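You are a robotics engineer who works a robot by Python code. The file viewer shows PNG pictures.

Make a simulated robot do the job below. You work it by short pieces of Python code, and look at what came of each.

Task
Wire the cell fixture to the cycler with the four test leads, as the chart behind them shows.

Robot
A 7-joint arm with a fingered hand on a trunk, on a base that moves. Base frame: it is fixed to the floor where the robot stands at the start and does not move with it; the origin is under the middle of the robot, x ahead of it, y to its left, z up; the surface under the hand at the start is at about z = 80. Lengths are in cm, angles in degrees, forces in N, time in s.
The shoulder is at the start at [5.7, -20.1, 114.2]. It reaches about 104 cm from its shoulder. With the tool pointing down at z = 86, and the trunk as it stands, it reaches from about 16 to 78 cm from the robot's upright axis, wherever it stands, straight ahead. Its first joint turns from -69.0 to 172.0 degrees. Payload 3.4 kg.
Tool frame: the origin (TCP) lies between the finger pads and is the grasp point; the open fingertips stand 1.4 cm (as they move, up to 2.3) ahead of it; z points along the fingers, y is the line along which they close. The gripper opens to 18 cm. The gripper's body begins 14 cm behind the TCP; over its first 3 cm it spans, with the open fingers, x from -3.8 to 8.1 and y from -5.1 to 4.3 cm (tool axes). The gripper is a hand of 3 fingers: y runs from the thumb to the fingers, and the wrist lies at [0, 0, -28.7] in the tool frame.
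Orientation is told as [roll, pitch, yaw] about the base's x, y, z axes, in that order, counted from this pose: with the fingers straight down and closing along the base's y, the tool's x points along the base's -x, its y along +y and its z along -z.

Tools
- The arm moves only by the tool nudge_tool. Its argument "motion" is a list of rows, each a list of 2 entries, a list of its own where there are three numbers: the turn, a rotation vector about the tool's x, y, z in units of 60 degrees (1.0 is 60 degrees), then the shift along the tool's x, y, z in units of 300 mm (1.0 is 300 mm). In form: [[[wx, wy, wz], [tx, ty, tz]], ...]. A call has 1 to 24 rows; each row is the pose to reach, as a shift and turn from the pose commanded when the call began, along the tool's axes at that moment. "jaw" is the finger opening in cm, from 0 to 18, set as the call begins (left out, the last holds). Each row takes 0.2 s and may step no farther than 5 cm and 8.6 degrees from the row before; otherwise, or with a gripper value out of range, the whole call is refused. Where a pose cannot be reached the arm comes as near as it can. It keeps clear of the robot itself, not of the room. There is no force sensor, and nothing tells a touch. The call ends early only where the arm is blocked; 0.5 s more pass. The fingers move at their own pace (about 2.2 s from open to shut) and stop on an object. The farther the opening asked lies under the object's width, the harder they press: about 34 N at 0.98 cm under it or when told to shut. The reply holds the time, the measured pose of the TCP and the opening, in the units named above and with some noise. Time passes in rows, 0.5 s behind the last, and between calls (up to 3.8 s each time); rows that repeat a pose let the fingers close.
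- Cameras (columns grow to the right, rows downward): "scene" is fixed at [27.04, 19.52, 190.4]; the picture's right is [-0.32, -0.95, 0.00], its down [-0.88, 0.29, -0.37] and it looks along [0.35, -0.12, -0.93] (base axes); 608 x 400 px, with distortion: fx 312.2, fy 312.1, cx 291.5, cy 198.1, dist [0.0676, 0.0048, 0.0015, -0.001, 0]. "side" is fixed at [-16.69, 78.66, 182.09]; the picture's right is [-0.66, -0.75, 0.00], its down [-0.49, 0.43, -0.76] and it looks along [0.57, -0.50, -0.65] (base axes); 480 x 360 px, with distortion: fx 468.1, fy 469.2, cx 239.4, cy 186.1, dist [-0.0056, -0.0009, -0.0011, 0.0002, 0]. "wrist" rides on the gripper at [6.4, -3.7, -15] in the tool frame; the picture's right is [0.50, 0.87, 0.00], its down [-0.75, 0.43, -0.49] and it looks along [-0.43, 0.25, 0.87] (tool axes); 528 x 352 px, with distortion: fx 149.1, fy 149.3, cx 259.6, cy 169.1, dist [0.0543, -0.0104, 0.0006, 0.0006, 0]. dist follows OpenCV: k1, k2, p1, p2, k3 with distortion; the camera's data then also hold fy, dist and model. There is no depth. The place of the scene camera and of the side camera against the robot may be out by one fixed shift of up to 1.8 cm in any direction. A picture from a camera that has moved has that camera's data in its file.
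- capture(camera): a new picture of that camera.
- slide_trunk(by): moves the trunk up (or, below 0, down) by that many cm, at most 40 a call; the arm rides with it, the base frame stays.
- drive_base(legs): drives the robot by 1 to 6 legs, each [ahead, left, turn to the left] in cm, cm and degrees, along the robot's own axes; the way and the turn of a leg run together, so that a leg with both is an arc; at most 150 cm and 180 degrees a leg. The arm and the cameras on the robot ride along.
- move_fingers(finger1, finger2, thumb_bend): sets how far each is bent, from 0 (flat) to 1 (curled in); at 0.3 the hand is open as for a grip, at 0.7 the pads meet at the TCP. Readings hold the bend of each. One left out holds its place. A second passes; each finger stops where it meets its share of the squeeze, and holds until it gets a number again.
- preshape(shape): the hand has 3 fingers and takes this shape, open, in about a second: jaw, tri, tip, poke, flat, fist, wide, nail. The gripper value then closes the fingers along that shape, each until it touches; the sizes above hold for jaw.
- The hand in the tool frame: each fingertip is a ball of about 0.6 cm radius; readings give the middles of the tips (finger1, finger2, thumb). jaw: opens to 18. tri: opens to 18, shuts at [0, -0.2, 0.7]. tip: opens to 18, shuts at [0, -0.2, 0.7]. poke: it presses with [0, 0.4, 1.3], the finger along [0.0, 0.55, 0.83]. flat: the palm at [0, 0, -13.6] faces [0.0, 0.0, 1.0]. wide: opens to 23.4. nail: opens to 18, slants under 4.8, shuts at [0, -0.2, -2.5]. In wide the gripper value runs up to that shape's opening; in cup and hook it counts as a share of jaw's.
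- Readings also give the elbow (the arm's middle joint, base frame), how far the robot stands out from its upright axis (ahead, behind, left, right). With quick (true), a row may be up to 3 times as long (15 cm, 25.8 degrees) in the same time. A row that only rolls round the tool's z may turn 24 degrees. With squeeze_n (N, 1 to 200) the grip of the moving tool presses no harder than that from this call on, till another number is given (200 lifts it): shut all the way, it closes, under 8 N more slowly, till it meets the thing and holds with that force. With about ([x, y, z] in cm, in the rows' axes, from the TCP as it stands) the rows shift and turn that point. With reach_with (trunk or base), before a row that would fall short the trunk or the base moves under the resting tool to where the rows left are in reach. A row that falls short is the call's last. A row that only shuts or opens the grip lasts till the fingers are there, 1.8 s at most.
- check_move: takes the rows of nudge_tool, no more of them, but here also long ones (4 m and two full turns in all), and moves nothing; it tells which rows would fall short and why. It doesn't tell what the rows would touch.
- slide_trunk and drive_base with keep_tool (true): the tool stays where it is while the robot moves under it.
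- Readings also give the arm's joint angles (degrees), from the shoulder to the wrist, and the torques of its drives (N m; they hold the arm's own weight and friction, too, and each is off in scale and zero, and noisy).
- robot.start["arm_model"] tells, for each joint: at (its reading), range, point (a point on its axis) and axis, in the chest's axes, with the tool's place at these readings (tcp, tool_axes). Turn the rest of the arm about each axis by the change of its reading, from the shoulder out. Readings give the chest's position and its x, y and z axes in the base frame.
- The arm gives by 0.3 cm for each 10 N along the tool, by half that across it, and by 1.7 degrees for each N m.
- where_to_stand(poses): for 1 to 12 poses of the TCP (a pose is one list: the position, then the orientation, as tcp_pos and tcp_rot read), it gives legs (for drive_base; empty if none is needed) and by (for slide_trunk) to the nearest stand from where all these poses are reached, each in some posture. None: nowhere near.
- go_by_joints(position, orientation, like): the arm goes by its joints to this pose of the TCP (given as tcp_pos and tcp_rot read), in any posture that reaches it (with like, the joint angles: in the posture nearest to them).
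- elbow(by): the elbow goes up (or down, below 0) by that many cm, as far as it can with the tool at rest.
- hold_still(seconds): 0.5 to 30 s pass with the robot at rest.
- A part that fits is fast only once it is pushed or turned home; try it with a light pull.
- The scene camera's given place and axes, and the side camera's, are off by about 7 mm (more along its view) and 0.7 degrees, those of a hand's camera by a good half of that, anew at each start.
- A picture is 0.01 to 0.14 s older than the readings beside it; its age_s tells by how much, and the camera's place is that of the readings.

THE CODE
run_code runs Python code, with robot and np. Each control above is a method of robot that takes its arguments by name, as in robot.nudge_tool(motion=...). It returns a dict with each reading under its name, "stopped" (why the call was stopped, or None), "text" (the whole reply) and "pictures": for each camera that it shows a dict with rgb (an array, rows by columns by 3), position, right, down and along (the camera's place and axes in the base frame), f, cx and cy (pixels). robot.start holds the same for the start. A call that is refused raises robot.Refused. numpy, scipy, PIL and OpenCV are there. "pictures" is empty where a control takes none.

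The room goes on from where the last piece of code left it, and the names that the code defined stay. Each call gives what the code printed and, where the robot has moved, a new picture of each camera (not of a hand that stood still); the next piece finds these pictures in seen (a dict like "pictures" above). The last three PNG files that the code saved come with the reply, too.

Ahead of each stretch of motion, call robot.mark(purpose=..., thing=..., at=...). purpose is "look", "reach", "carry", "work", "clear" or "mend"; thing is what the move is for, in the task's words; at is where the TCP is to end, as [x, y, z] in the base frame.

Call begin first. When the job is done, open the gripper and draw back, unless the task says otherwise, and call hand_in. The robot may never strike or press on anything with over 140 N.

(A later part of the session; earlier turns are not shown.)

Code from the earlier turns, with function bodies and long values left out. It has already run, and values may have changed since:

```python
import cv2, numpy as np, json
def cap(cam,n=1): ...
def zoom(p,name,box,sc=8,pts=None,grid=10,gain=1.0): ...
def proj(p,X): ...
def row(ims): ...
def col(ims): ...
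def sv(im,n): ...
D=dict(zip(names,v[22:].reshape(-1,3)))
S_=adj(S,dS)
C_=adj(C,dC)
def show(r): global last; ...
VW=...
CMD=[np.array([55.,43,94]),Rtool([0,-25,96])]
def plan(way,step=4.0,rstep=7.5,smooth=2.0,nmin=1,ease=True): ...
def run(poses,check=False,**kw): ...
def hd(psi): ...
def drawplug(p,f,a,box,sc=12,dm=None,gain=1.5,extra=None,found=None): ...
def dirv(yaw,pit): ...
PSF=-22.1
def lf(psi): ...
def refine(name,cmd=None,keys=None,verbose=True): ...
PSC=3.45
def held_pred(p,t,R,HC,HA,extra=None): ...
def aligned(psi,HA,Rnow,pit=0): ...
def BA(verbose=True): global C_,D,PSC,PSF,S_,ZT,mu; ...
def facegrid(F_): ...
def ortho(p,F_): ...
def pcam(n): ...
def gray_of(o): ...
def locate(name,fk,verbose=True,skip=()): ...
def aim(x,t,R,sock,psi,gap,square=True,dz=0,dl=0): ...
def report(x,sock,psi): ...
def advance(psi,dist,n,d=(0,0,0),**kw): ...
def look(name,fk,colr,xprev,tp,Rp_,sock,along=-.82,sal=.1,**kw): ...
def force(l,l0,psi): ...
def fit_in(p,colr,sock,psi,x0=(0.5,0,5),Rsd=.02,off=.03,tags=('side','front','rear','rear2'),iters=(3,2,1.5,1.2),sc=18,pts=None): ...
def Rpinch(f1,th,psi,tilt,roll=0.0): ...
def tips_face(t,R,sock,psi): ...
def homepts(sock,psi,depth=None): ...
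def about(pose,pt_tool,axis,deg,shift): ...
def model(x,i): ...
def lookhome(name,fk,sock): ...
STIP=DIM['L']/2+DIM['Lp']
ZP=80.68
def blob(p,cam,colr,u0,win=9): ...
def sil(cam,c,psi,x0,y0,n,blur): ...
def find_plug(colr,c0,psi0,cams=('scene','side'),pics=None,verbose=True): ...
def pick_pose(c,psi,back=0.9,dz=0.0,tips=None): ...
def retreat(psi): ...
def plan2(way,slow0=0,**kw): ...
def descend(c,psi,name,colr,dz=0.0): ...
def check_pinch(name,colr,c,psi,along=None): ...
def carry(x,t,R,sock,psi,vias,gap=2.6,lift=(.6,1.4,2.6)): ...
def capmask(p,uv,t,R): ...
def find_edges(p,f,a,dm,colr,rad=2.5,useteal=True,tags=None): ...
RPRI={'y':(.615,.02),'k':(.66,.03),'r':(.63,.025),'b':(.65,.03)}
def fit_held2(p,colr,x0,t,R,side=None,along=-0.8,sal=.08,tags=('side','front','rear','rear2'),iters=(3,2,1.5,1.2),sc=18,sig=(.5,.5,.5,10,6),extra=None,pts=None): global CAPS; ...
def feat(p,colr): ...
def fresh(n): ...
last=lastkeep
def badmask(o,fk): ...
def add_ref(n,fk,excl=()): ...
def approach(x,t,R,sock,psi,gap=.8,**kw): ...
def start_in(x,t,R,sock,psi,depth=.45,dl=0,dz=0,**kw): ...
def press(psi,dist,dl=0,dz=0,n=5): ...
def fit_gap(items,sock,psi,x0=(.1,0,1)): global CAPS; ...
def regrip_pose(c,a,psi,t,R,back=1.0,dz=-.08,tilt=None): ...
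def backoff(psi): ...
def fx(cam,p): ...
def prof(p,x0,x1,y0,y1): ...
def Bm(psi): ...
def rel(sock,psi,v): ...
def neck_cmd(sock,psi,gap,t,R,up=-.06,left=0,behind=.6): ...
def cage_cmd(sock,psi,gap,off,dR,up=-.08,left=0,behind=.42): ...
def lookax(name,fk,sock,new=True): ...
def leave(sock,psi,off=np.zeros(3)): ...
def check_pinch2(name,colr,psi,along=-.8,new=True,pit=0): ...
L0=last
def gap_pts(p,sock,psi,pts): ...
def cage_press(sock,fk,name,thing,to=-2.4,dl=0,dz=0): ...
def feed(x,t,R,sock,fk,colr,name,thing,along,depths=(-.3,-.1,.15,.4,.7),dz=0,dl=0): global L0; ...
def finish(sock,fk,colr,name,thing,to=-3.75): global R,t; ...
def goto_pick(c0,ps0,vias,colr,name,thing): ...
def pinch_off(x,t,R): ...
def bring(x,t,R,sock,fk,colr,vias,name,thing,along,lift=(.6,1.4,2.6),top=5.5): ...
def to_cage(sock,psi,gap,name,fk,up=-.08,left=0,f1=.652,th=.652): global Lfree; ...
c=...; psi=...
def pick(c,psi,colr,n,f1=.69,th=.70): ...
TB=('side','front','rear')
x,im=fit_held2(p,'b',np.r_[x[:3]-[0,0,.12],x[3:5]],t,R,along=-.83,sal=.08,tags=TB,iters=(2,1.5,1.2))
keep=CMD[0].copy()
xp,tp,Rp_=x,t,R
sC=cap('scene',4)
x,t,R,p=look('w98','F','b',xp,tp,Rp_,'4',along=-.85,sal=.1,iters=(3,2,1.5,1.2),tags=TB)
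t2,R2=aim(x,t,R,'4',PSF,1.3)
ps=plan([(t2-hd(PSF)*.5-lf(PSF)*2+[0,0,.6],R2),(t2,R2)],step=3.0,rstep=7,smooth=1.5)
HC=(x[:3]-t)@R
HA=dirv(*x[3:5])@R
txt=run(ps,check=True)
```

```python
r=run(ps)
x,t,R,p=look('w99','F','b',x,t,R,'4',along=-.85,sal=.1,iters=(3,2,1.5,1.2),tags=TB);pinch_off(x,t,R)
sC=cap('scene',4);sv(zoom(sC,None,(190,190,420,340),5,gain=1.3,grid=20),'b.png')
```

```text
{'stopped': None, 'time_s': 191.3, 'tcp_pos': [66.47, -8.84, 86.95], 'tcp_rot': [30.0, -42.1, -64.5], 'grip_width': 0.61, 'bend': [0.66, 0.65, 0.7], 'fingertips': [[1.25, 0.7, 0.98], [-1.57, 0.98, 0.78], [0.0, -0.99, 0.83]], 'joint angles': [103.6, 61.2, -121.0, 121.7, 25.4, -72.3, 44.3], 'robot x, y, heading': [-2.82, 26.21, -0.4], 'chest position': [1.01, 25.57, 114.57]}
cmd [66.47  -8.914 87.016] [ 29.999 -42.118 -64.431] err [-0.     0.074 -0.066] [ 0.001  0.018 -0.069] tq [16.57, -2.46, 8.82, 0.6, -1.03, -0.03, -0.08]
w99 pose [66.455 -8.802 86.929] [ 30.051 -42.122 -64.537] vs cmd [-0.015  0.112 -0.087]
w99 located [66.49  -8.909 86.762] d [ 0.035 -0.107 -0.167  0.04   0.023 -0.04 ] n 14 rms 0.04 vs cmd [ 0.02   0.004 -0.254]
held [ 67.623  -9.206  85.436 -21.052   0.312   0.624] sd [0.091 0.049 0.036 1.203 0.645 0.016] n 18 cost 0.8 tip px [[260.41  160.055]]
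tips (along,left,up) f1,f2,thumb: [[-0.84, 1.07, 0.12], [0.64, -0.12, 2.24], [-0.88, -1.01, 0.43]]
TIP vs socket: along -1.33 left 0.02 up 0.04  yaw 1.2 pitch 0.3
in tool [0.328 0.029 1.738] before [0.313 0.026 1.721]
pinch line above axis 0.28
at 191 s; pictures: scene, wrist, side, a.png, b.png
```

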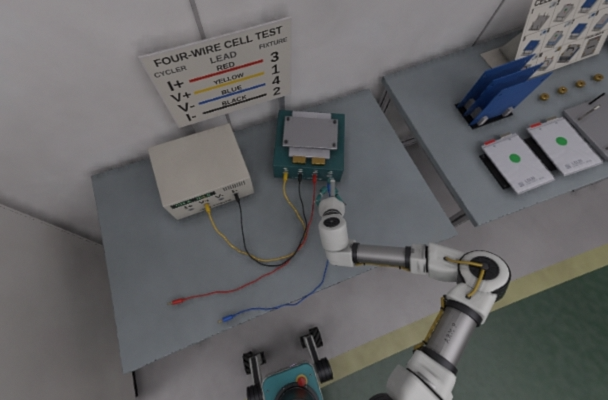

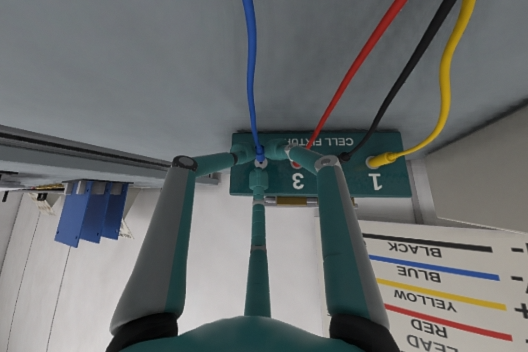

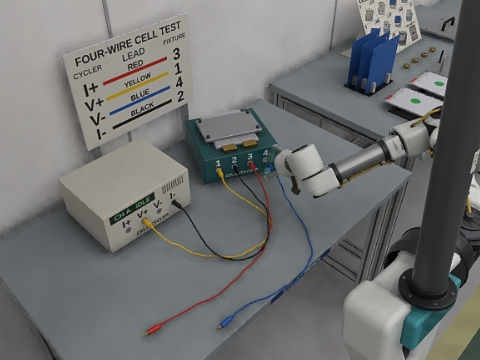

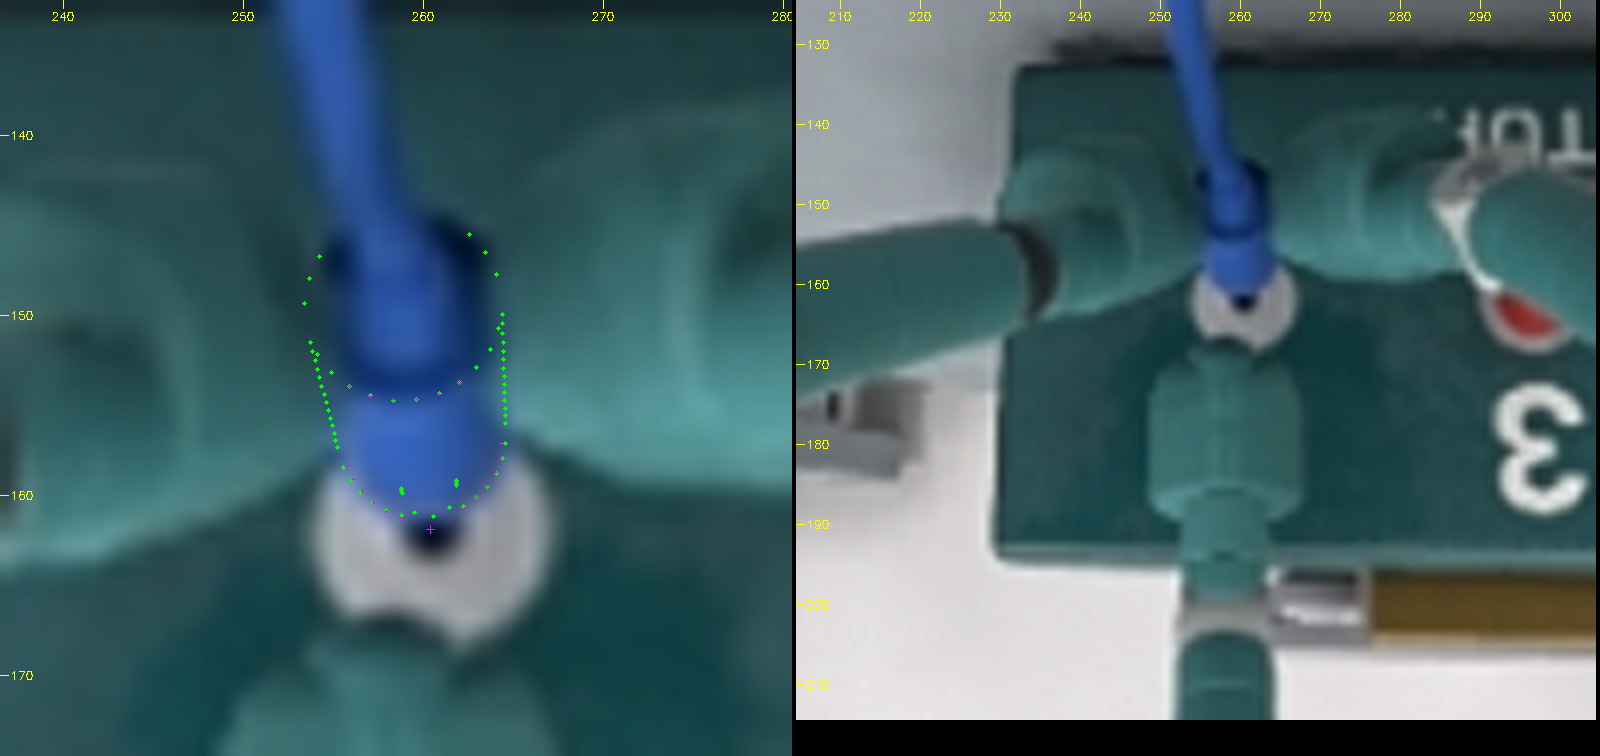

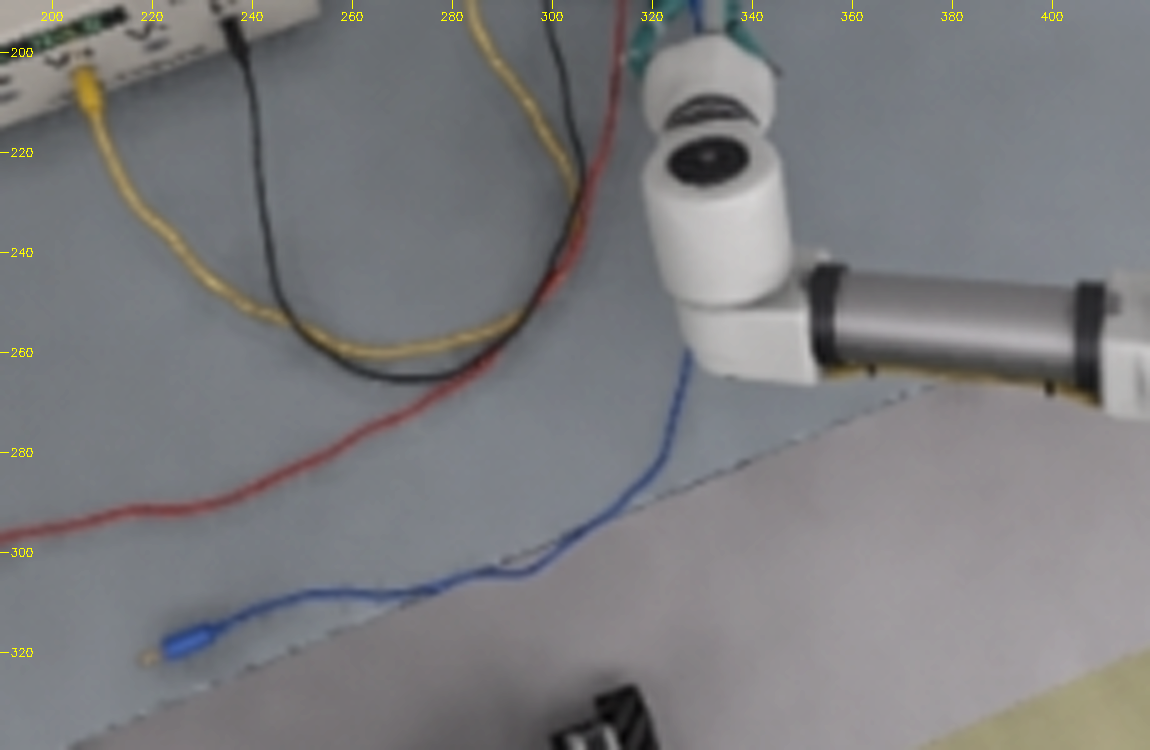

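```python
def tipoff(x,sock,psi): return (x[:3]+dirv(*x[3:5])*STIP-D[sock])@Bm(psi).T
r=run([aim(x,t,R,'4',PSF,g_,square=False) for g_ in(.8,.4)])
x,t,R,p=look('w100','F','b',x,t,R,'4',along=-.85,sal=.1,iters=(2,1.5,1.2),tags=TB)
def feed(x,t,R,sock,fk,colr,name,thing,along,depths=(-.2,.1,.4,.7),dz=0,dl=0,**kw):
    psi=PSC if fk=='C' else PSF
    global L0;L0=last
    robot.mark(purpose='work',thing=thing+', plug into '+sock,at=aim(x,t,R,sock,psi,-.7)[0].tolist())
    run([aim(x,t,R,sock,psi,-d,square=False,dz=dz,dl=dl) for d in depths]);force(last,L0,psi)
    return look(name,fk,colr,x,t,R,sock,along=along,sal=.15,iters=(2,1.5,1.2),**kw)
if np.abs(tipoff(x,'4',PSF)[1:]).max()<.2:
    x,t,R,p=feed(x,t,R,'4','F','b','w101','blue test lead',-.85,tags=TB);pinch_off(x,t,R)
    xg,im,c_,a_=fit_gap([(p,'b')],'4',PSF,x0=(1.2,x[3]-PSF,x[4]));sv(im,'b.png')
```

```text
{'stopped': None, 'time_s': 192.1, 'tcp_pos': [67.21, -9.22, 86.78], 'tcp_rot': [30.1, -42.0, -64.6], 'grip_width': 0.61, 'bend': [0.66, 0.65, 0.7], 'fingertips': [[1.25, 0.7, 0.98], [-1.57, 0.98, 0.78], [0.0, -0.99, 0.83]], 'joint angles': [103.6, 60.9, -120.6, 120.2, 26.0, -71.2, 43.6], 'robot x, y, heading': [-2.81, 26.21, -0.4], 'chest position': [0.99, 25.58, 114.57]}
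cmd [67.319 -9.288 86.971] [ 29.999 -42.118 -64.431] err [-0.109  0.068 -0.191] [ 0.101  0.118 -0.169] tq [16.92, -2.62, 8.9, 0.45, -1.08, 0.0, -0.11]
w100 pose [67.302 -9.194 86.827] [ 30.153 -41.986 -64.584] vs cmd [-0.017  0.094 -0.144]
w100 located [67.314 -9.236 86.823] d [ 0.012 -0.042 -0.003  0.05   0.013 -0.022] n 17 rms 0.05 vs cmd [-0.005  0.053 -0.148]
held [ 68.446  -9.535  85.496 -20.768   0.403   0.624] sd [0.091 0.049 0.036 1.206 0.64  0.016] n 18 cost 0.8 tip px [[260.457 160.104]]
tips (along,left,up) f1,f2,thumb: [[-0.84, 1.08, 0.13], [0.64, -0.12, 2.24], [-0.88, -1.0, 0.43]]
TIP vs socket: along -0.44 left 0.05 up 0.11  yaw 1.5 pitch 0.4
in tool [0.324 0.024 1.74 ] before [0.328 0.029 1.738]
{'stopped': None, 'time_s': 193.3, 'tcp_pos': [68.09, -9.72, 86.96], 'tcp_rot': [30.0, -41.9, -64.4], 'grip_width': 0.55, 'bend': [0.66, 0.65, 0.7], 'fingertips': [[1.46, 0.43, 0.99], [-1.57, 0.98, 0.78], [0.0, -0.99, 0.83]], 'joint angles': [103.4, 60.5, -120.2, 118.4, 26.6, -69.9, 42.6], 'robot x, y, heading': [-2.81, 26.21, -0.4], 'chest position': [0.92, 25.55, 114.56]}
cmd [68.356 -9.766 86.861] [ 29.999 -42.118 -64.431] err [-0.266  0.046  0.099] [0.001 0.218 0.031] tq [18.91, -2.32, 9.91, -1.68, -1.52, -0.15, -0.13]
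hand pushes with (along,left,up) N: [ 5.1  0.1 -0. ]
w101 pose [68.147 -9.596 86.925] [ 30.03  -41.951 -64.439] vs cmd [-0.21   0.17   0.064]
w101 located [68.14  -9.63  86.811] d [-0.007 -0.034 -0.113  0.042  0.036 -0.015] n 18 rms 0.06 vs cmd [-0.217  0.136 -0.05 ]
held [ 69.251  -9.82   85.336 -25.662   2.786   0.621] sd [0.136 0.062 0.053 0.945 1.104 0.017] n 20 cost 2.4 tip px [[259.134 159.968]]
tips (along,left,up) f1,f2,thumb: [[-1.05, 0.78, 0.07], [0.81, -0.15, 2.35], [-0.7, -1.16, 0.61]]
TIP vs socket: along 0.40 left -0.19 up 0.09  yaw -3.4 pitch 2.8
in tool [0.5   0.031 1.788] before [0.324 0.024 1.74 ]
pinch line above axis 0.28
GAP,yaw,pitch,R,off [ 1.037  1.323  3.794  0.611 -0.031 -0.   ] sd [0.157 1.067 0.838 0.02  0.031 0.02 ] n 21 cost 6.9
at 193 s; pictures: scene, wrist, side, a.png, b.png
```

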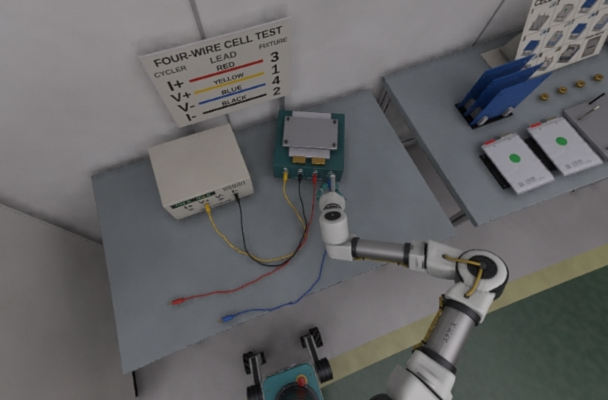

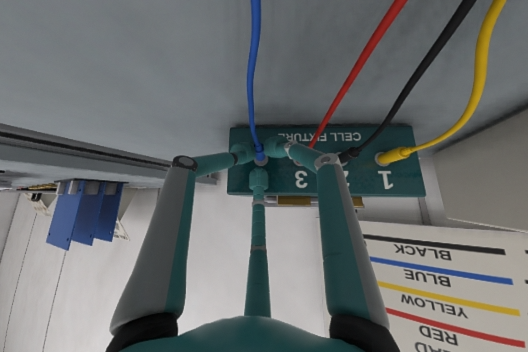

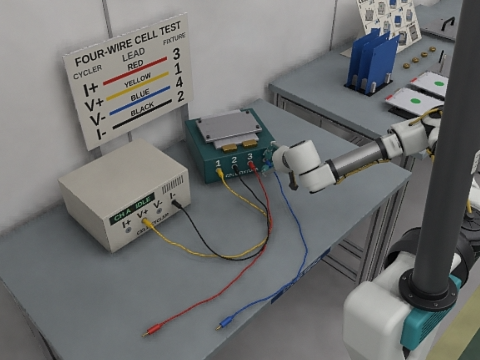

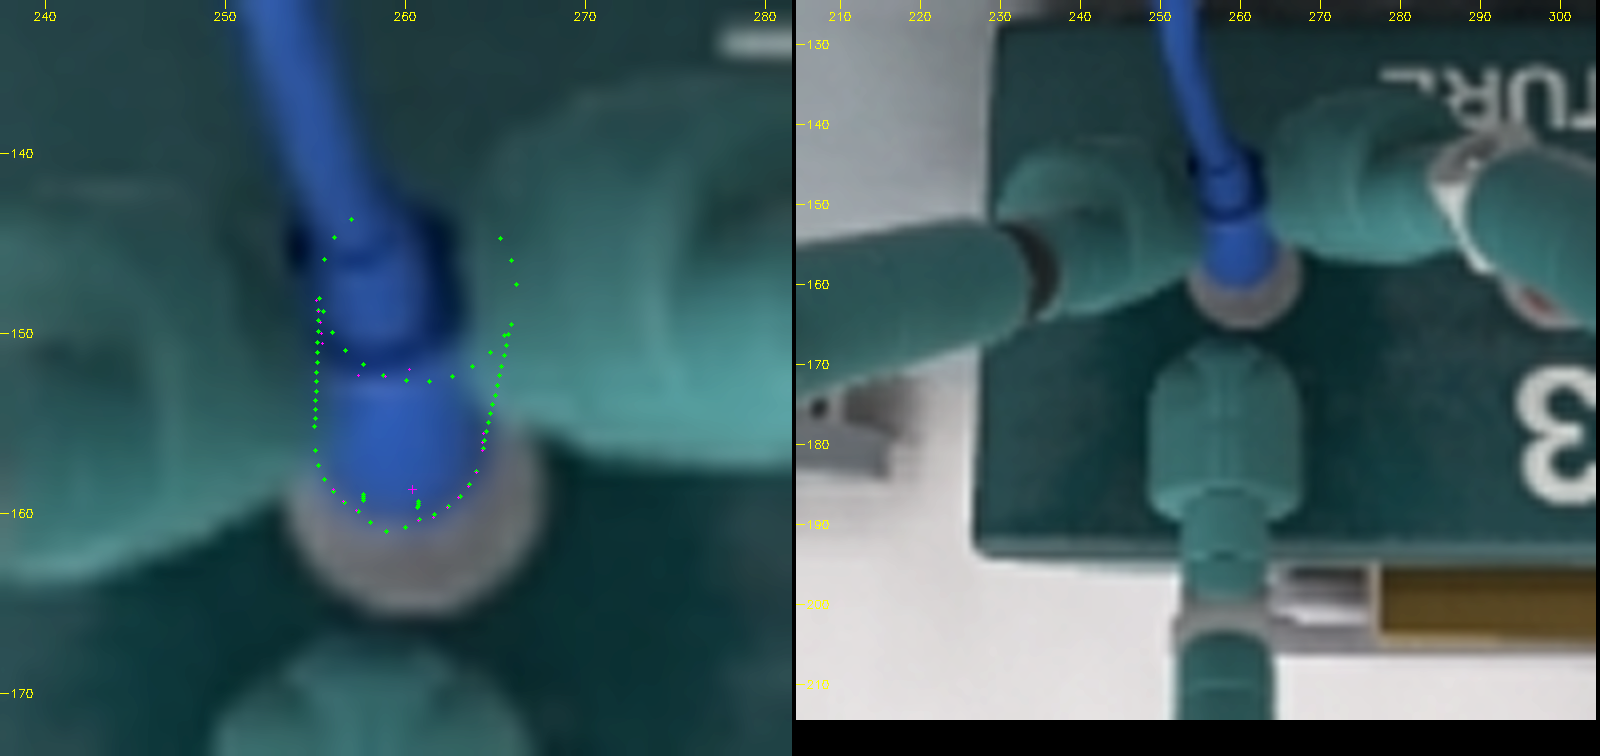

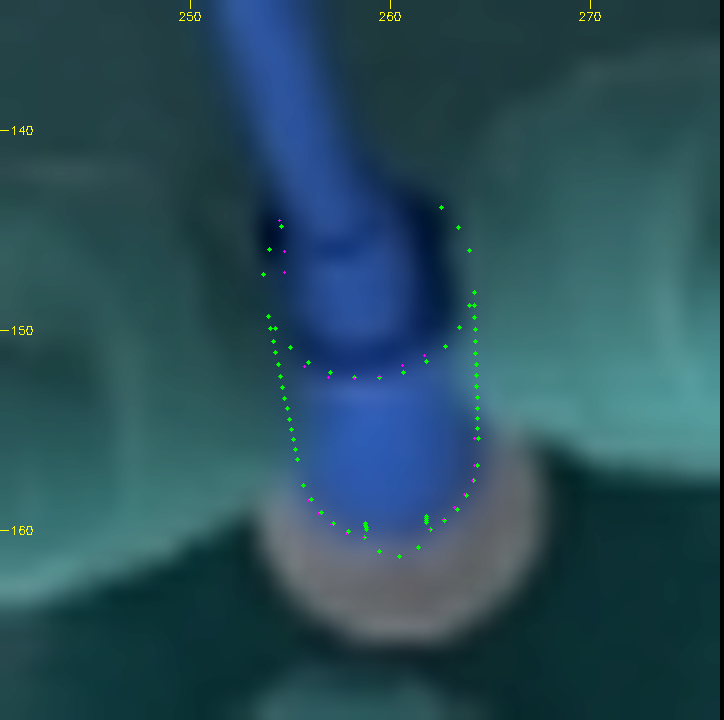

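```python
sS=cap('side',8);sC=cap('scene',8);rs=[]
for cam,pp in((S_,sS),(C_,sC)):
    q=fx(cam,pp);u=proj(q,D['4']-hd(PSF)*2)[0]
    rs.append(row([drawplug(q,D['4']-hd(PSF)*g_,hd(PSF),(u[0]-12,u[1]-11,u[0]+12,u[1]+11),20,gain=1.5) for g_ in(1.2,1.78)]))
sv(col(rs),'a.png')
print(p['fl'][155:167,259:262].mean(1).round(0))
```

```text
[[ 30.  60. 117.]
 [ 30.  59. 116.]
 [ 29.  58. 114.]
 [ 30.  58. 111.]
 [ 32.  56. 105.]
 [ 40.  57.  94.]
 [ 60.  69.  88.]
 [ 66.  69.  76.]
 [ 66.  67.  70.]
 [ 67.  69.  71.]
 [ 66.  72.  75.]
 [ 21.  33.  36.]]
at 193 s; pictures: a.png
```

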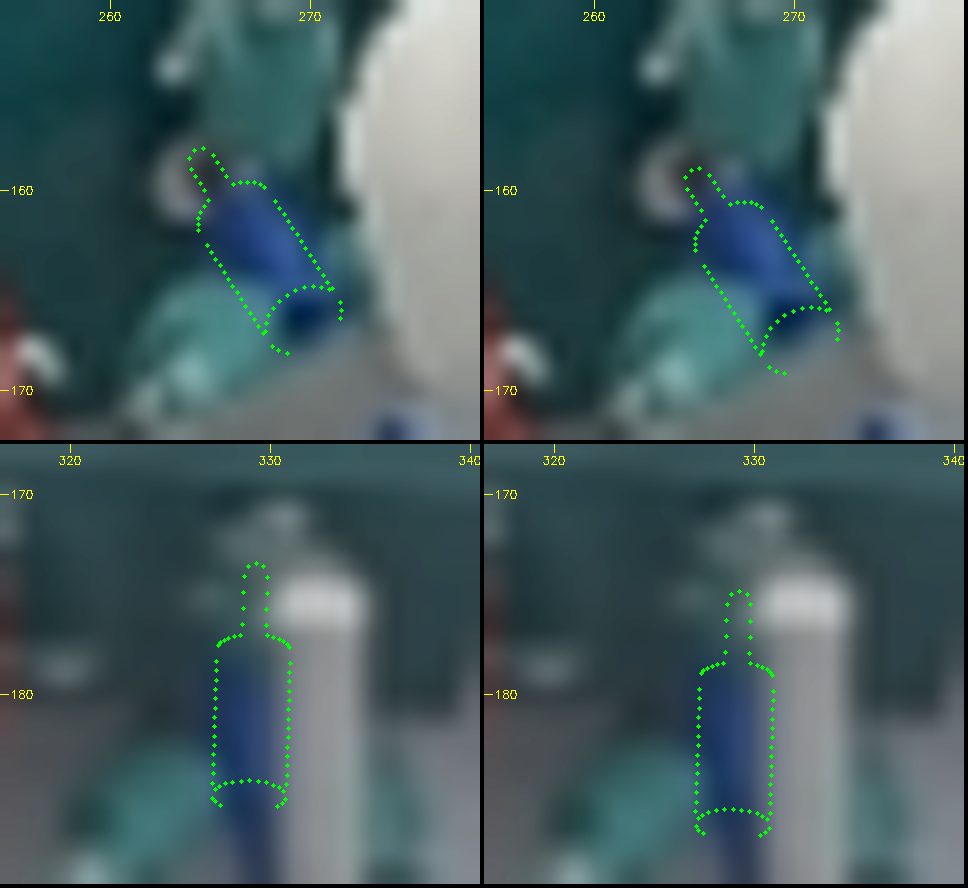

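```python
im,T=to_cage('4',PSF,1.22,'w102','F',up=-.25,f1=.648,th=.652);sv(im,'a.png')
```

```text
{'stopped': None, 'time_s': 194.5, 'tcp_pos': [68.4, -9.72, 86.99], 'tcp_rot': [30.1, -42.0, -64.7], 'grip_width': 1.78, 'bend': [0.64, 0.65, 0.65], 'fingertips': [[1.72, 0.97, 0.8], [-1.57, 0.98, 0.78], [-0.06, -1.78, 0.86]], 'joint angles': [103.4, 60.4, -120.2, 118.1, 26.5, -69.8, 42.7], 'robot x, y, heading': [-2.81, 26.21, -0.4], 'chest position': [0.89, 25.52, 114.57]}
{'stopped': None, 'time_s': 195.8, 'tcp_pos': [67.03, -8.96, 85.54], 'tcp_rot': [46.5, -51.9, -76.5], 'grip_width': 1.76, 'bend': [0.64, 0.65, 0.66], 'fingertips': [[1.72, 0.97, 0.8], [-1.57, 0.98, 0.78], [-0.06, -1.78, 0.86]], 'joint angles': [93.8, 59.9, -123.1, 118.9, 0.3, -76.3, 56.4], 'robot x, y, heading': [-2.81, 26.21, -0.4], 'chest position': [0.89, 25.52, 114.57]}
cmd [67.125 -8.939 85.534] [ 46.622 -52.03  -76.681] err [-0.095 -0.021  0.006] [-0.122  0.13   0.181] tq [16.42, -0.33, 7.48, 1.37, -0.95, -0.32, -0.06]
w102 pose [66.975 -8.905 85.553] [ 46.65  -51.916 -76.592] vs cmd [-0.15   0.034  0.019]
w102 located [67.057 -8.897 85.481] d [ 0.083  0.008 -0.072  0.067 -0.001 -0.033] n 9 rms 0.05 vs cmd [-0.067  0.042 -0.053]
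tips vs socket [[-4.92, 1.71, -1.18], [-3.76, 0.07, 1.42], [-4.85, -1.56, -1.05]]
centre [-4.66  0.01 -0.2 ]
at 196 s; pictures: scene, wrist, side, a.png
```

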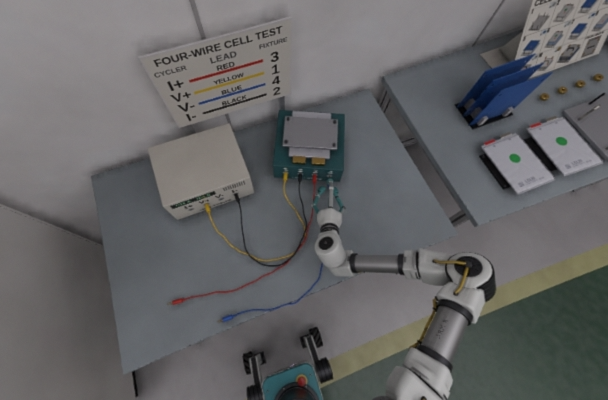

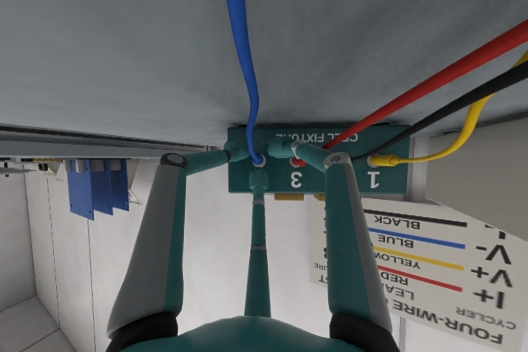

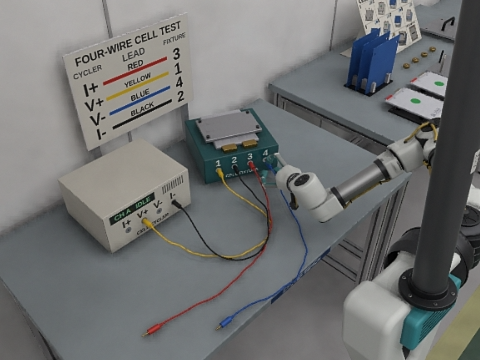

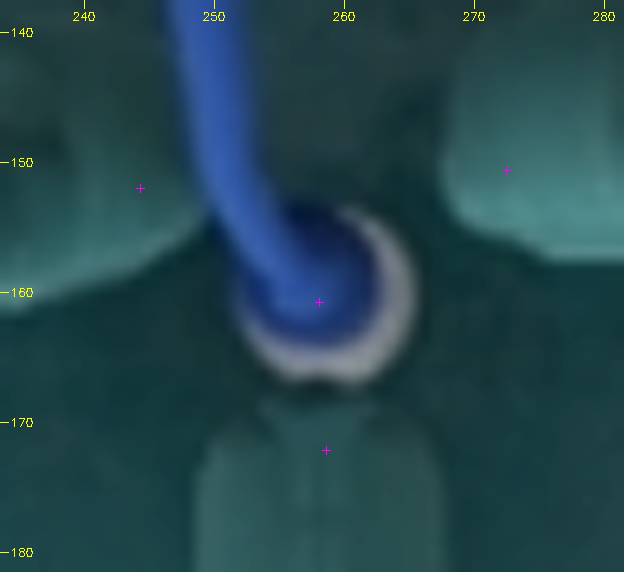

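```python
im2,T=cage_press('4','F','w103','blue test lead',dz=.4,dl=0);sv(row([im,im2]),'a.png')
```

```text
{'stopped': None, 'time_s': 196.8, 'tcp_pos': [66.98, -8.95, 85.59], 'tcp_rot': [46.8, -52.0, -76.6], 'grip_width': 0.0, 'bend': [0.7, 0.67, 0.7], 'fingertips': [[0.53, 0.44, 0.59], [-1.09, 0.61, 0.77], [0.03, -0.91, 0.83]], 'joint angles': [93.8, 59.9, -123.1, 118.9, 0.2, -76.4, 56.5], 'robot x, y, heading': [-2.81, 26.21, -0.4], 'chest position': [0.84, 25.54, 114.58]}
hand pushes with (along,left,up) N: [ 1.1  0.3 -1.7]
{'stopped': None, 'time_s': 198.8, 'tcp_pos': [68.42, -9.25, 85.87], 'tcp_rot': [46.2, -51.7, -75.9], 'grip_width': 0.0, 'bend': [0.7, 0.67, 0.69], 'fingertips': [[0.43, 0.31, 0.46], [-1.09, 0.61, 0.77], [-0.02, -0.99, 0.84]], 'joint angles': [94.0, 59.4, -122.1, 116.3, 1.8, -73.8, 55.3], 'robot x, y, heading': [-2.82, 26.22, -0.4], 'chest position': [0.59, 25.58, 114.61]}
cmd [69.141 -9.766 85.934] [ 46.622 -52.03  -76.681] err [-0.721  0.516 -0.064] [-0.422  0.33   0.781] tq [21.27, 1.96, 10.32, -5.54, -1.28, -0.98, -0.16]
hand pushes with (along,left,up) N: [19.4  0.3 -1.8]
w103 pose [68.373 -9.222 85.887] [ 46.173 -51.669 -76.004] vs cmd [-0.769  0.545 -0.047]
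w103 located [68.415 -9.271 85.76 ] d [ 0.042 -0.049 -0.127  0.008  0.022 -0.042] n 20 rms 0.05 vs cmd [-0.726  0.496 -0.174]
tips vs socket [[-3.52, 0.67, -0.05], [-2.62, 0.17, 1.15], [-3.31, -0.68, -0.44]]
centre [-3.26  0.19  0.07]
at 199 s; pictures: scene, wrist, side, a.png
```

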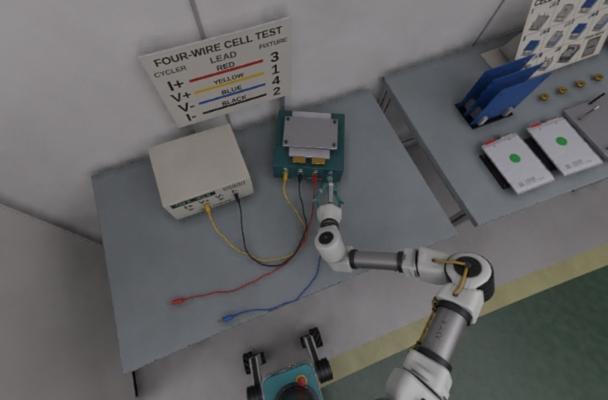

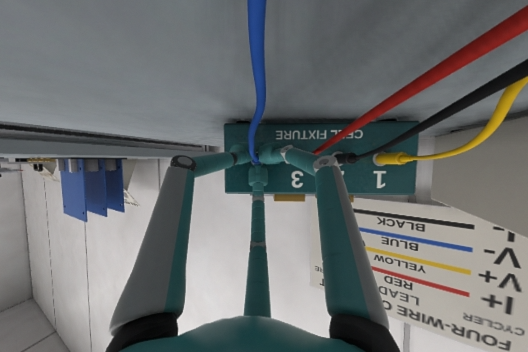

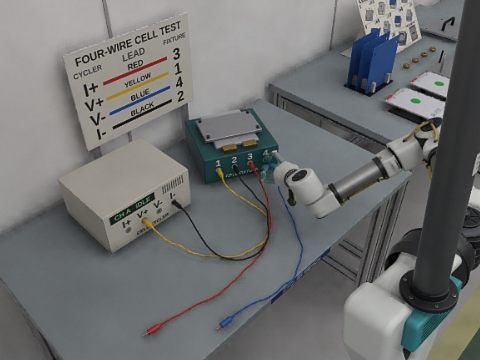

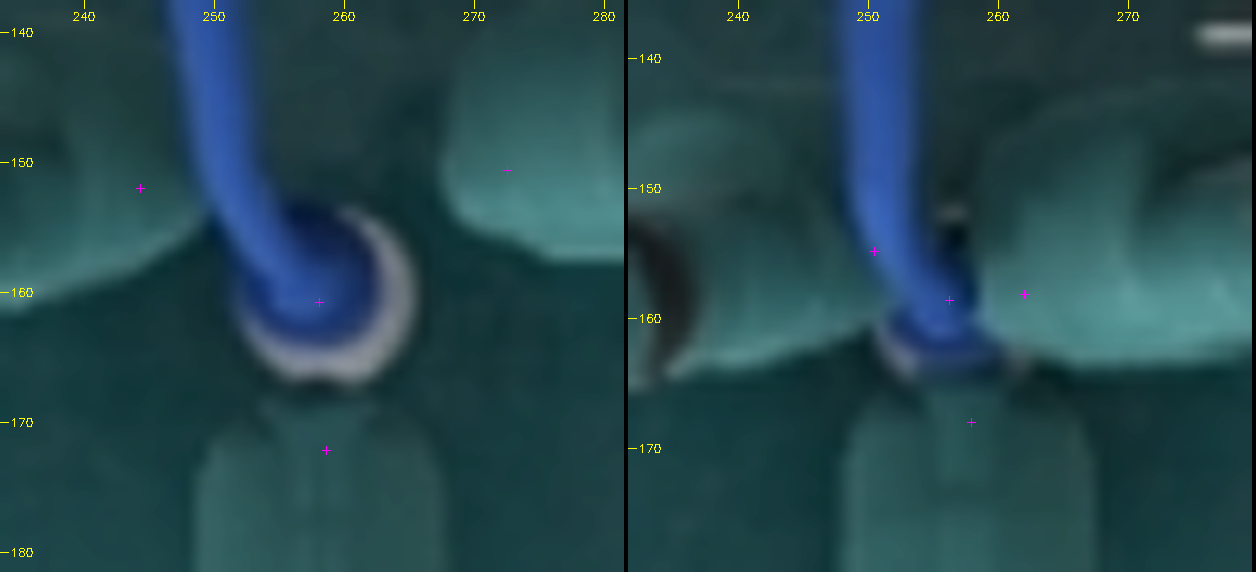

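```python
xg=finish('4','F','b','w104','blue test lead',to=-3.6)
cB,psB,im=find_plug('b',np.array([35.4,37.9,ZP]),98);cR_,psR_,im2=find_plug('r',np.array([45.8,52,ZP]),95);sv(col([im,im2]),'b.png')
sC=cap('scene',4);sv(zoom(sC,None,(140,190,380,340),5,gain=1.3,grid=20),'c.png')
```

```text
{'stopped': None, 'time_s': 199.8, 'tcp_pos': [68.2, -9.25, 85.9], 'tcp_rot': [46.6, -52.0, -76.5], 'grip_width': 0.0, 'bend': [0.71, 0.67, 0.69], 'fingertips': [[0.42, 0.32, 0.5], [-1.09, 0.61, 0.77], [-0.09, -0.91, 0.82]], 'joint angles': [93.5, 59.7, -121.9, 117.0, 0.8, -74.7, 55.6], 'robot x, y, heading': [-2.79, 26.2, -0.4], 'chest position': [0.84, 25.67, 114.58]}
cmd [68.031 -9.311 85.804] [ 46.622 -52.03  -76.681] err [0.169 0.061 0.096] [-0.022  0.03   0.181] tq [14.18, 1.25, 6.0, 0.8, 0.09, -0.67, -0.02]
hand pushes with (along,left,up) N: [-0.7 -2.5 -2.5]
centre after pull [-3.47  0.12  0.22]
{'stopped': None, 'time_s': 201.0, 'tcp_pos': [68.08, -9.43, 85.68], 'tcp_rot': [46.5, -51.9, -76.4], 'grip_width': 1.53, 'bend': [0.65, 0.64, 0.65], 'fingertips': [[1.51, 0.88, 0.74], [-1.56, 0.97, 0.81], [0.04, -1.88, 0.69]], 'joint angles': [93.5, 59.7, -121.9, 117.2, 0.9, -74.9, 55.6], 'robot x, y, heading': [-2.82, 26.21, -0.4], 'chest position': [0.88, 25.53, 114.57]}
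{'stopped': None, 'time_s': 202.3, 'tcp_pos': [67.44, -9.24, 91.37], 'tcp_rot': [30.3, -42.0, -64.5], 'grip_width': 1.53, 'bend': [0.65, 0.65, 0.65], 'fingertips': [[1.51, 0.88, 0.74], [-1.56, 0.97, 0.81], [0.04, -1.88, 0.69]], 'joint angles': [105.8, 62.0, -116.2, 121.9, 30.9, -73.8, 38.9], 'robot x, y, heading': [-2.81, 26.21, -0.4], 'chest position': [0.92, 25.4, 114.6]}
cmd [67.395 -9.241 91.434] [ 30.184 -41.969 -64.575] err [ 0.045  0.001 -0.064] [ 0.116 -0.031  0.075] tq [17.17, -2.94, 8.64, 0.08, -1.05, -0.08, -0.09]
w104 pose [67.394 -9.179 91.306] [ 30.344 -41.995 -64.568] vs cmd [-0.001  0.062 -0.128]
w104 located [67.451 -9.199 91.235] d [ 0.057 -0.02  -0.071  0.059  0.022 -0.039] n 25 rms 0.06 vs cmd [ 0.056  0.042 -0.199]
GAP,yaw,pitch,R,off [ 0.099  0.162  0.638  0.634 -0.016  0.001] sd [0.077 0.506 0.759 0.008 0.014 0.02 ] n 56 cost 11.1
b plug at [35.635 37.721 80.68 ] heading 91.0 ncc 0.943
r plug at [45.943 52.28  80.68 ] heading 86.3 ncc 0.949
at 202 s; pictures: scene, wrist, side, a.png, b.png, c.png
```

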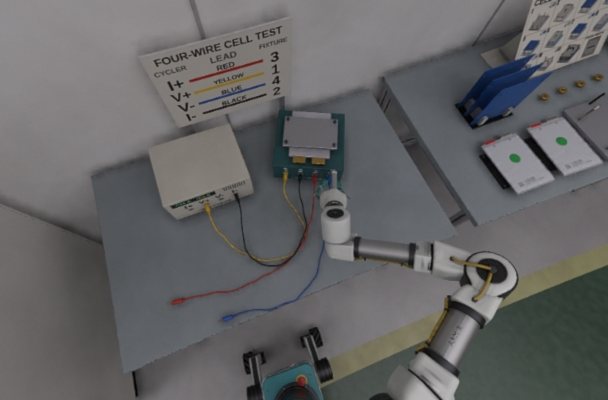

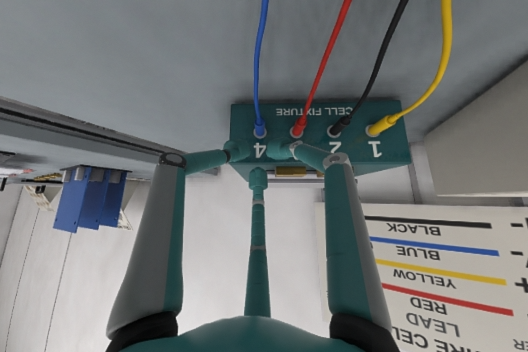

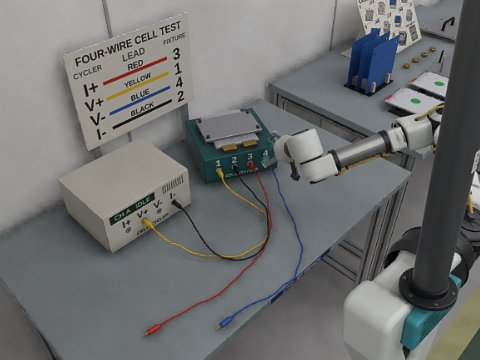

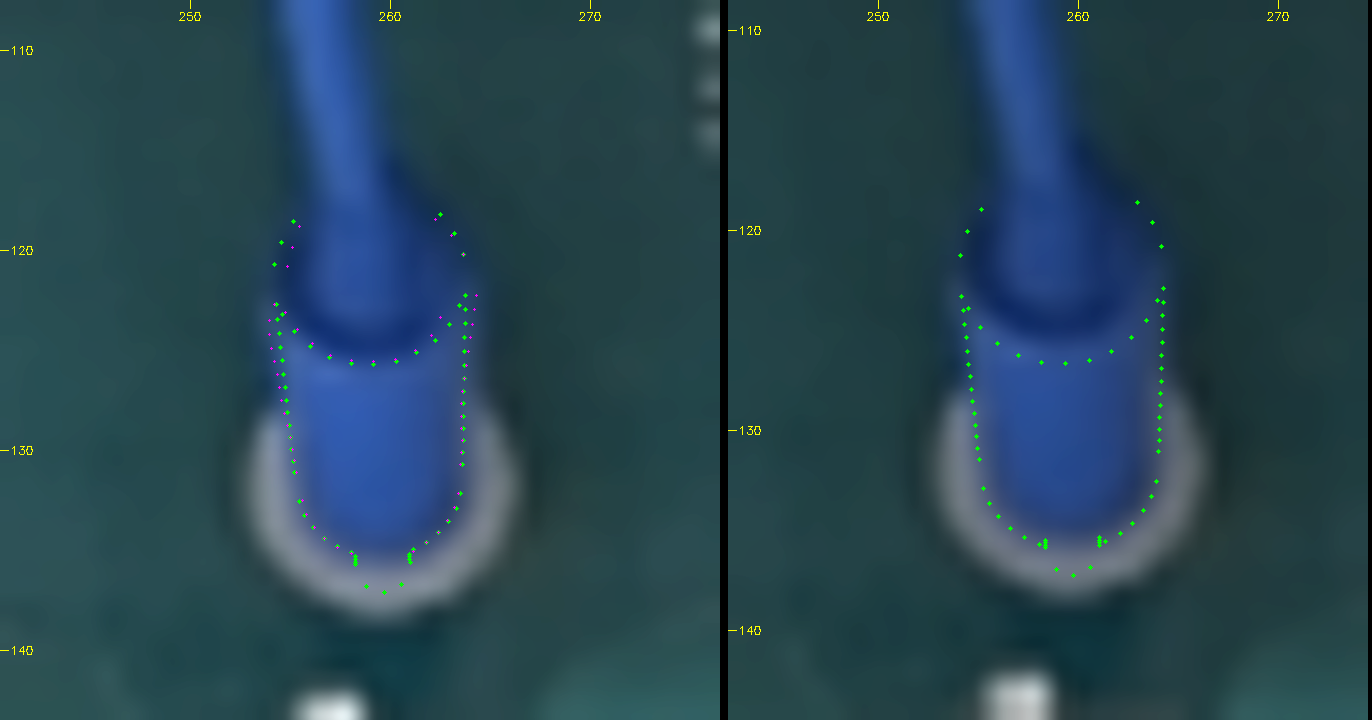

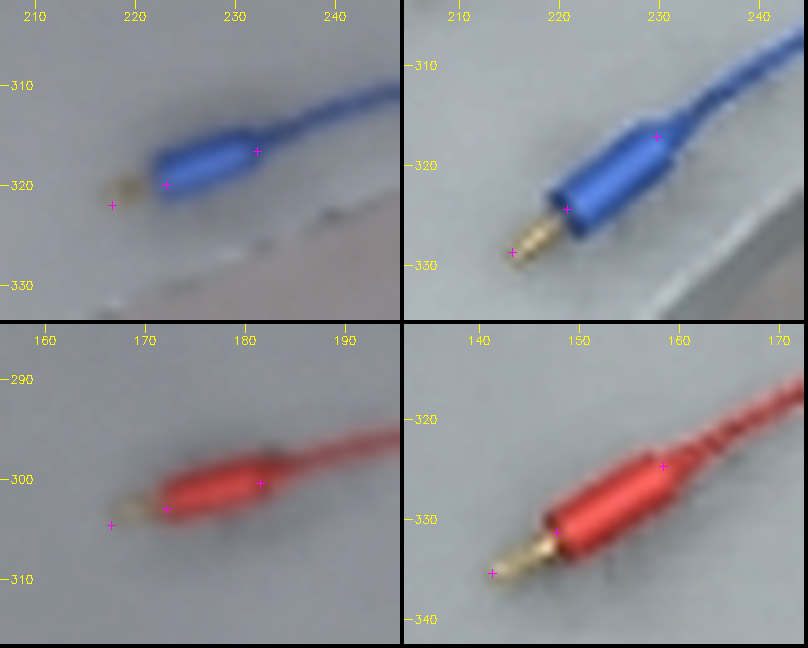

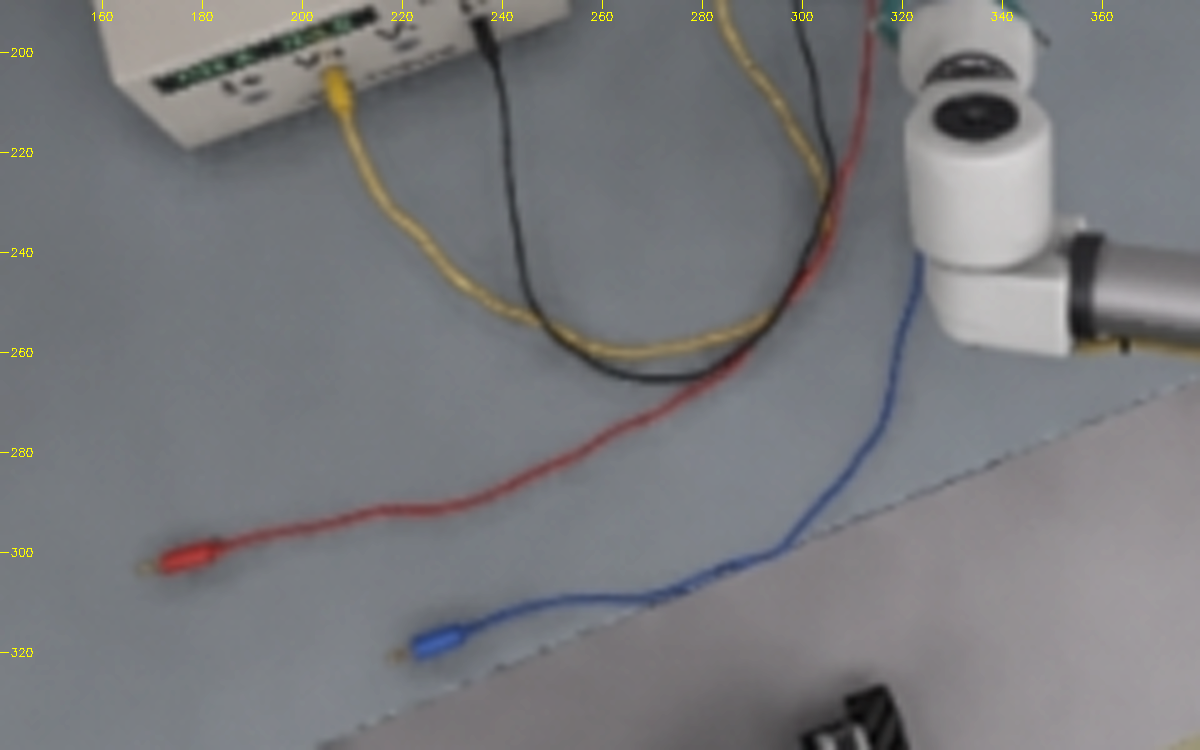

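```python
c,psi=goto_pick(np.array([45.98,52.25,ZP]),86,[([62,3,93.5],-5),([53,32,92.5],45),([46.3,47.5,88.5],80)],'r','w105','red test lead, cycler-end plug')
```

```text
18 [45.832 50.414 86.42 ]
every row is in reach
fingertips at the last pose, as now bent (base frame): [[44.3, 50.5, 85.3], [46.0, 52.2, 87.3], [47.4, 50.2, 85.3]]
{'stopped': None, 'time_s': 206.9, 'tcp_pos': [45.8, 50.45, 86.63], 'tcp_rot': [30.3, -41.9, 43.4], 'grip_width': 1.53, 'bend': [0.65, 0.65, 0.65], 'fingertips': [[1.51, 0.88, 0.74], [-1.56, 0.97, 0.81], [0.04, -1.88, 0.69]], 'joint angles': [109.3, 19.5, -124.3, 118.5, 39.8, -12.7, -7.8], 'robot x, y, heading': [-2.81, 26.21, -0.4], 'chest position': [1.05, 25.8, 114.2]}
cmd [45.832 50.414 86.42 ] [ 30.184 -41.969  43.726] err [-0.032  0.036  0.21 ] [ 0.116  0.069 -0.326] tq [20.74, -0.38, 8.19, -0.57, -0.67, 0.43, -0.1]
w105 pose [45.787 50.457 86.585] [ 30.334 -41.849  43.397] vs cmd [-0.045  0.043  0.165]
plug [45.98  52.221 85.573] sd [0.009 0.036 0.399] n 68 cost 34.3
at 207 s; pictures: scene, wrist, side, a.png
```

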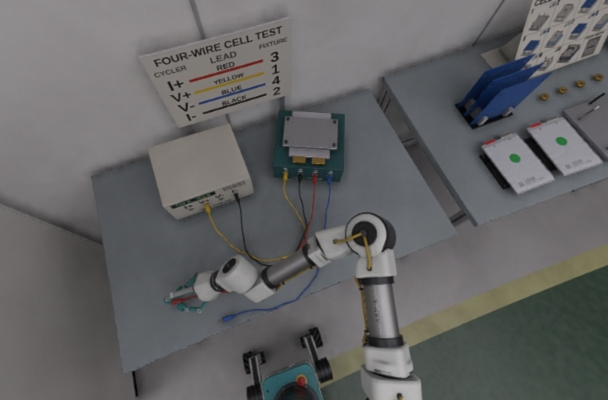

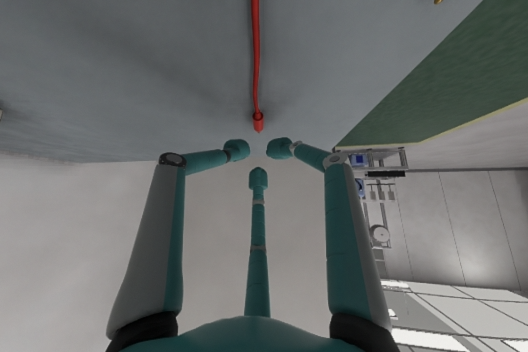

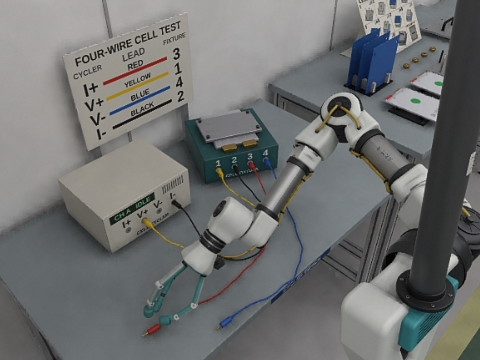

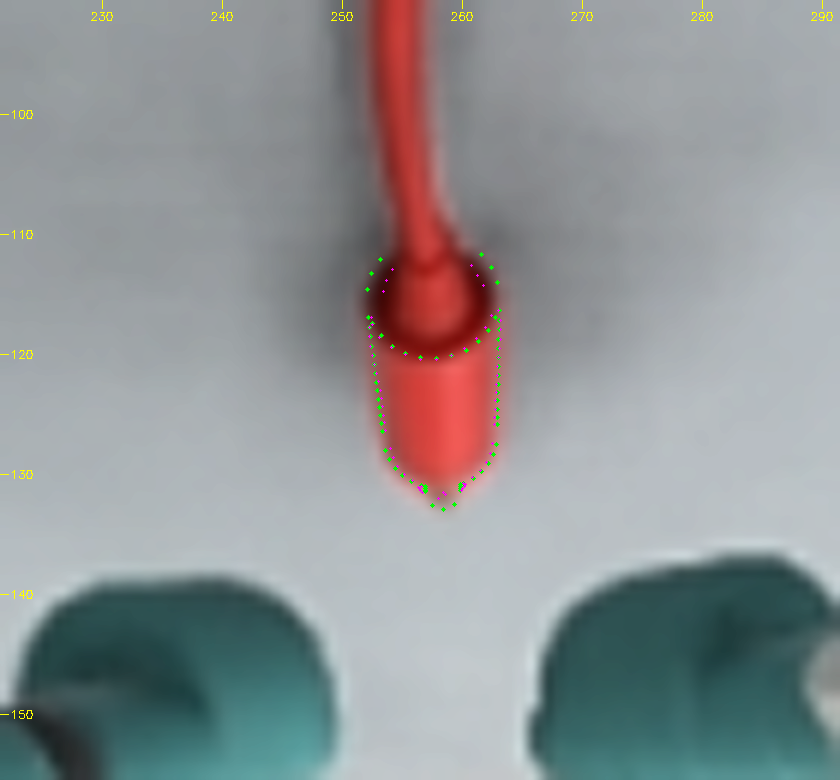

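```python
x,t,R,ok=pick(c,psi,'r',106,f1=.695,th=.70)
```

```text
{'stopped': None, 'time_s': 208.2, 'tcp_pos': [45.98, 51.2, 81.8], 'tcp_rot': [30.3, -42.0, 43.4], 'grip_width': 1.44, 'bend': [0.65, 0.65, 0.65], 'fingertips': [[1.51, 0.88, 0.74], [-1.56, 0.97, 0.81], [-0.01, -1.69, 0.64]], 'joint angles': [101.3, 18.5, -123.2, 114.5, 35.3, -14.2, -9.2], 'robot x, y, heading': [-2.81, 26.21, -0.4], 'chest position': [1.02, 25.79, 114.21]}
cmd [45.883 51.209 81.75 ] [ 30.035 -42.089  43.629] err [ 0.097 -0.009  0.05 ] [ 0.265  0.089 -0.229] tq [19.79, -0.49, 6.93, 0.1, -0.53, 0.09, -0.09]
w106 pose [45.984 51.216 81.81 ] [ 30.312 -42.011  43.427] vs cmd [0.102 0.007 0.06 ]
held [45.965 52.227 80.642 87.158 -0.438  0.65 ] sd [0.012 0.078 0.032 0.479 0.579 0.01 ] n 57 cost 16.9 tip px [[259.934 160.513]]
tips (along,left,up) f1,f2,thumb: [[-0.94, 1.44, 0.01], [0.78, -0.07, 2.06], [-1.11, -1.55, 0.12]]
{'stopped': None, 'time_s': 209.5, 'tcp_pos': [45.89, 51.19, 81.89], 'tcp_rot': [30.4, -42.0, 43.4], 'grip_width': 0.69, 'bend': [0.68, 0.65, 0.68], 'fingertips': [[0.78, 0.51, 0.85], [-1.56, 0.97, 0.81], [-0.09, -1.47, 0.91]], 'joint angles': [101.3, 18.6, -123.2, 114.5, 35.3, -14.2, -9.2], 'robot x, y, heading': [-2.81, 26.21, -0.4], 'chest position': [0.98, 25.84, 114.35]}
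w107 pose [45.854 51.232 81.917] [ 30.369 -41.985  43.451] vs cmd [-0.029  0.023  0.166]
held [46.162 52.422 80.787 83.966 -0.609  0.593] sd [0.016 0.079 0.032 0.611 0.608 0.015] n 29 cost 3.6 tip px [[256.5   161.045]]
tips (along,left,up) f1,f2,thumb: [[-0.85, 1.01, 0.25], [0.56, 0.29, 2.02], [-0.91, -1.14, 0.04]]
pinch line above axis 0.15
sep 2.163538767852335
at 210 s; pictures: scene, wrist, side, a.png
```

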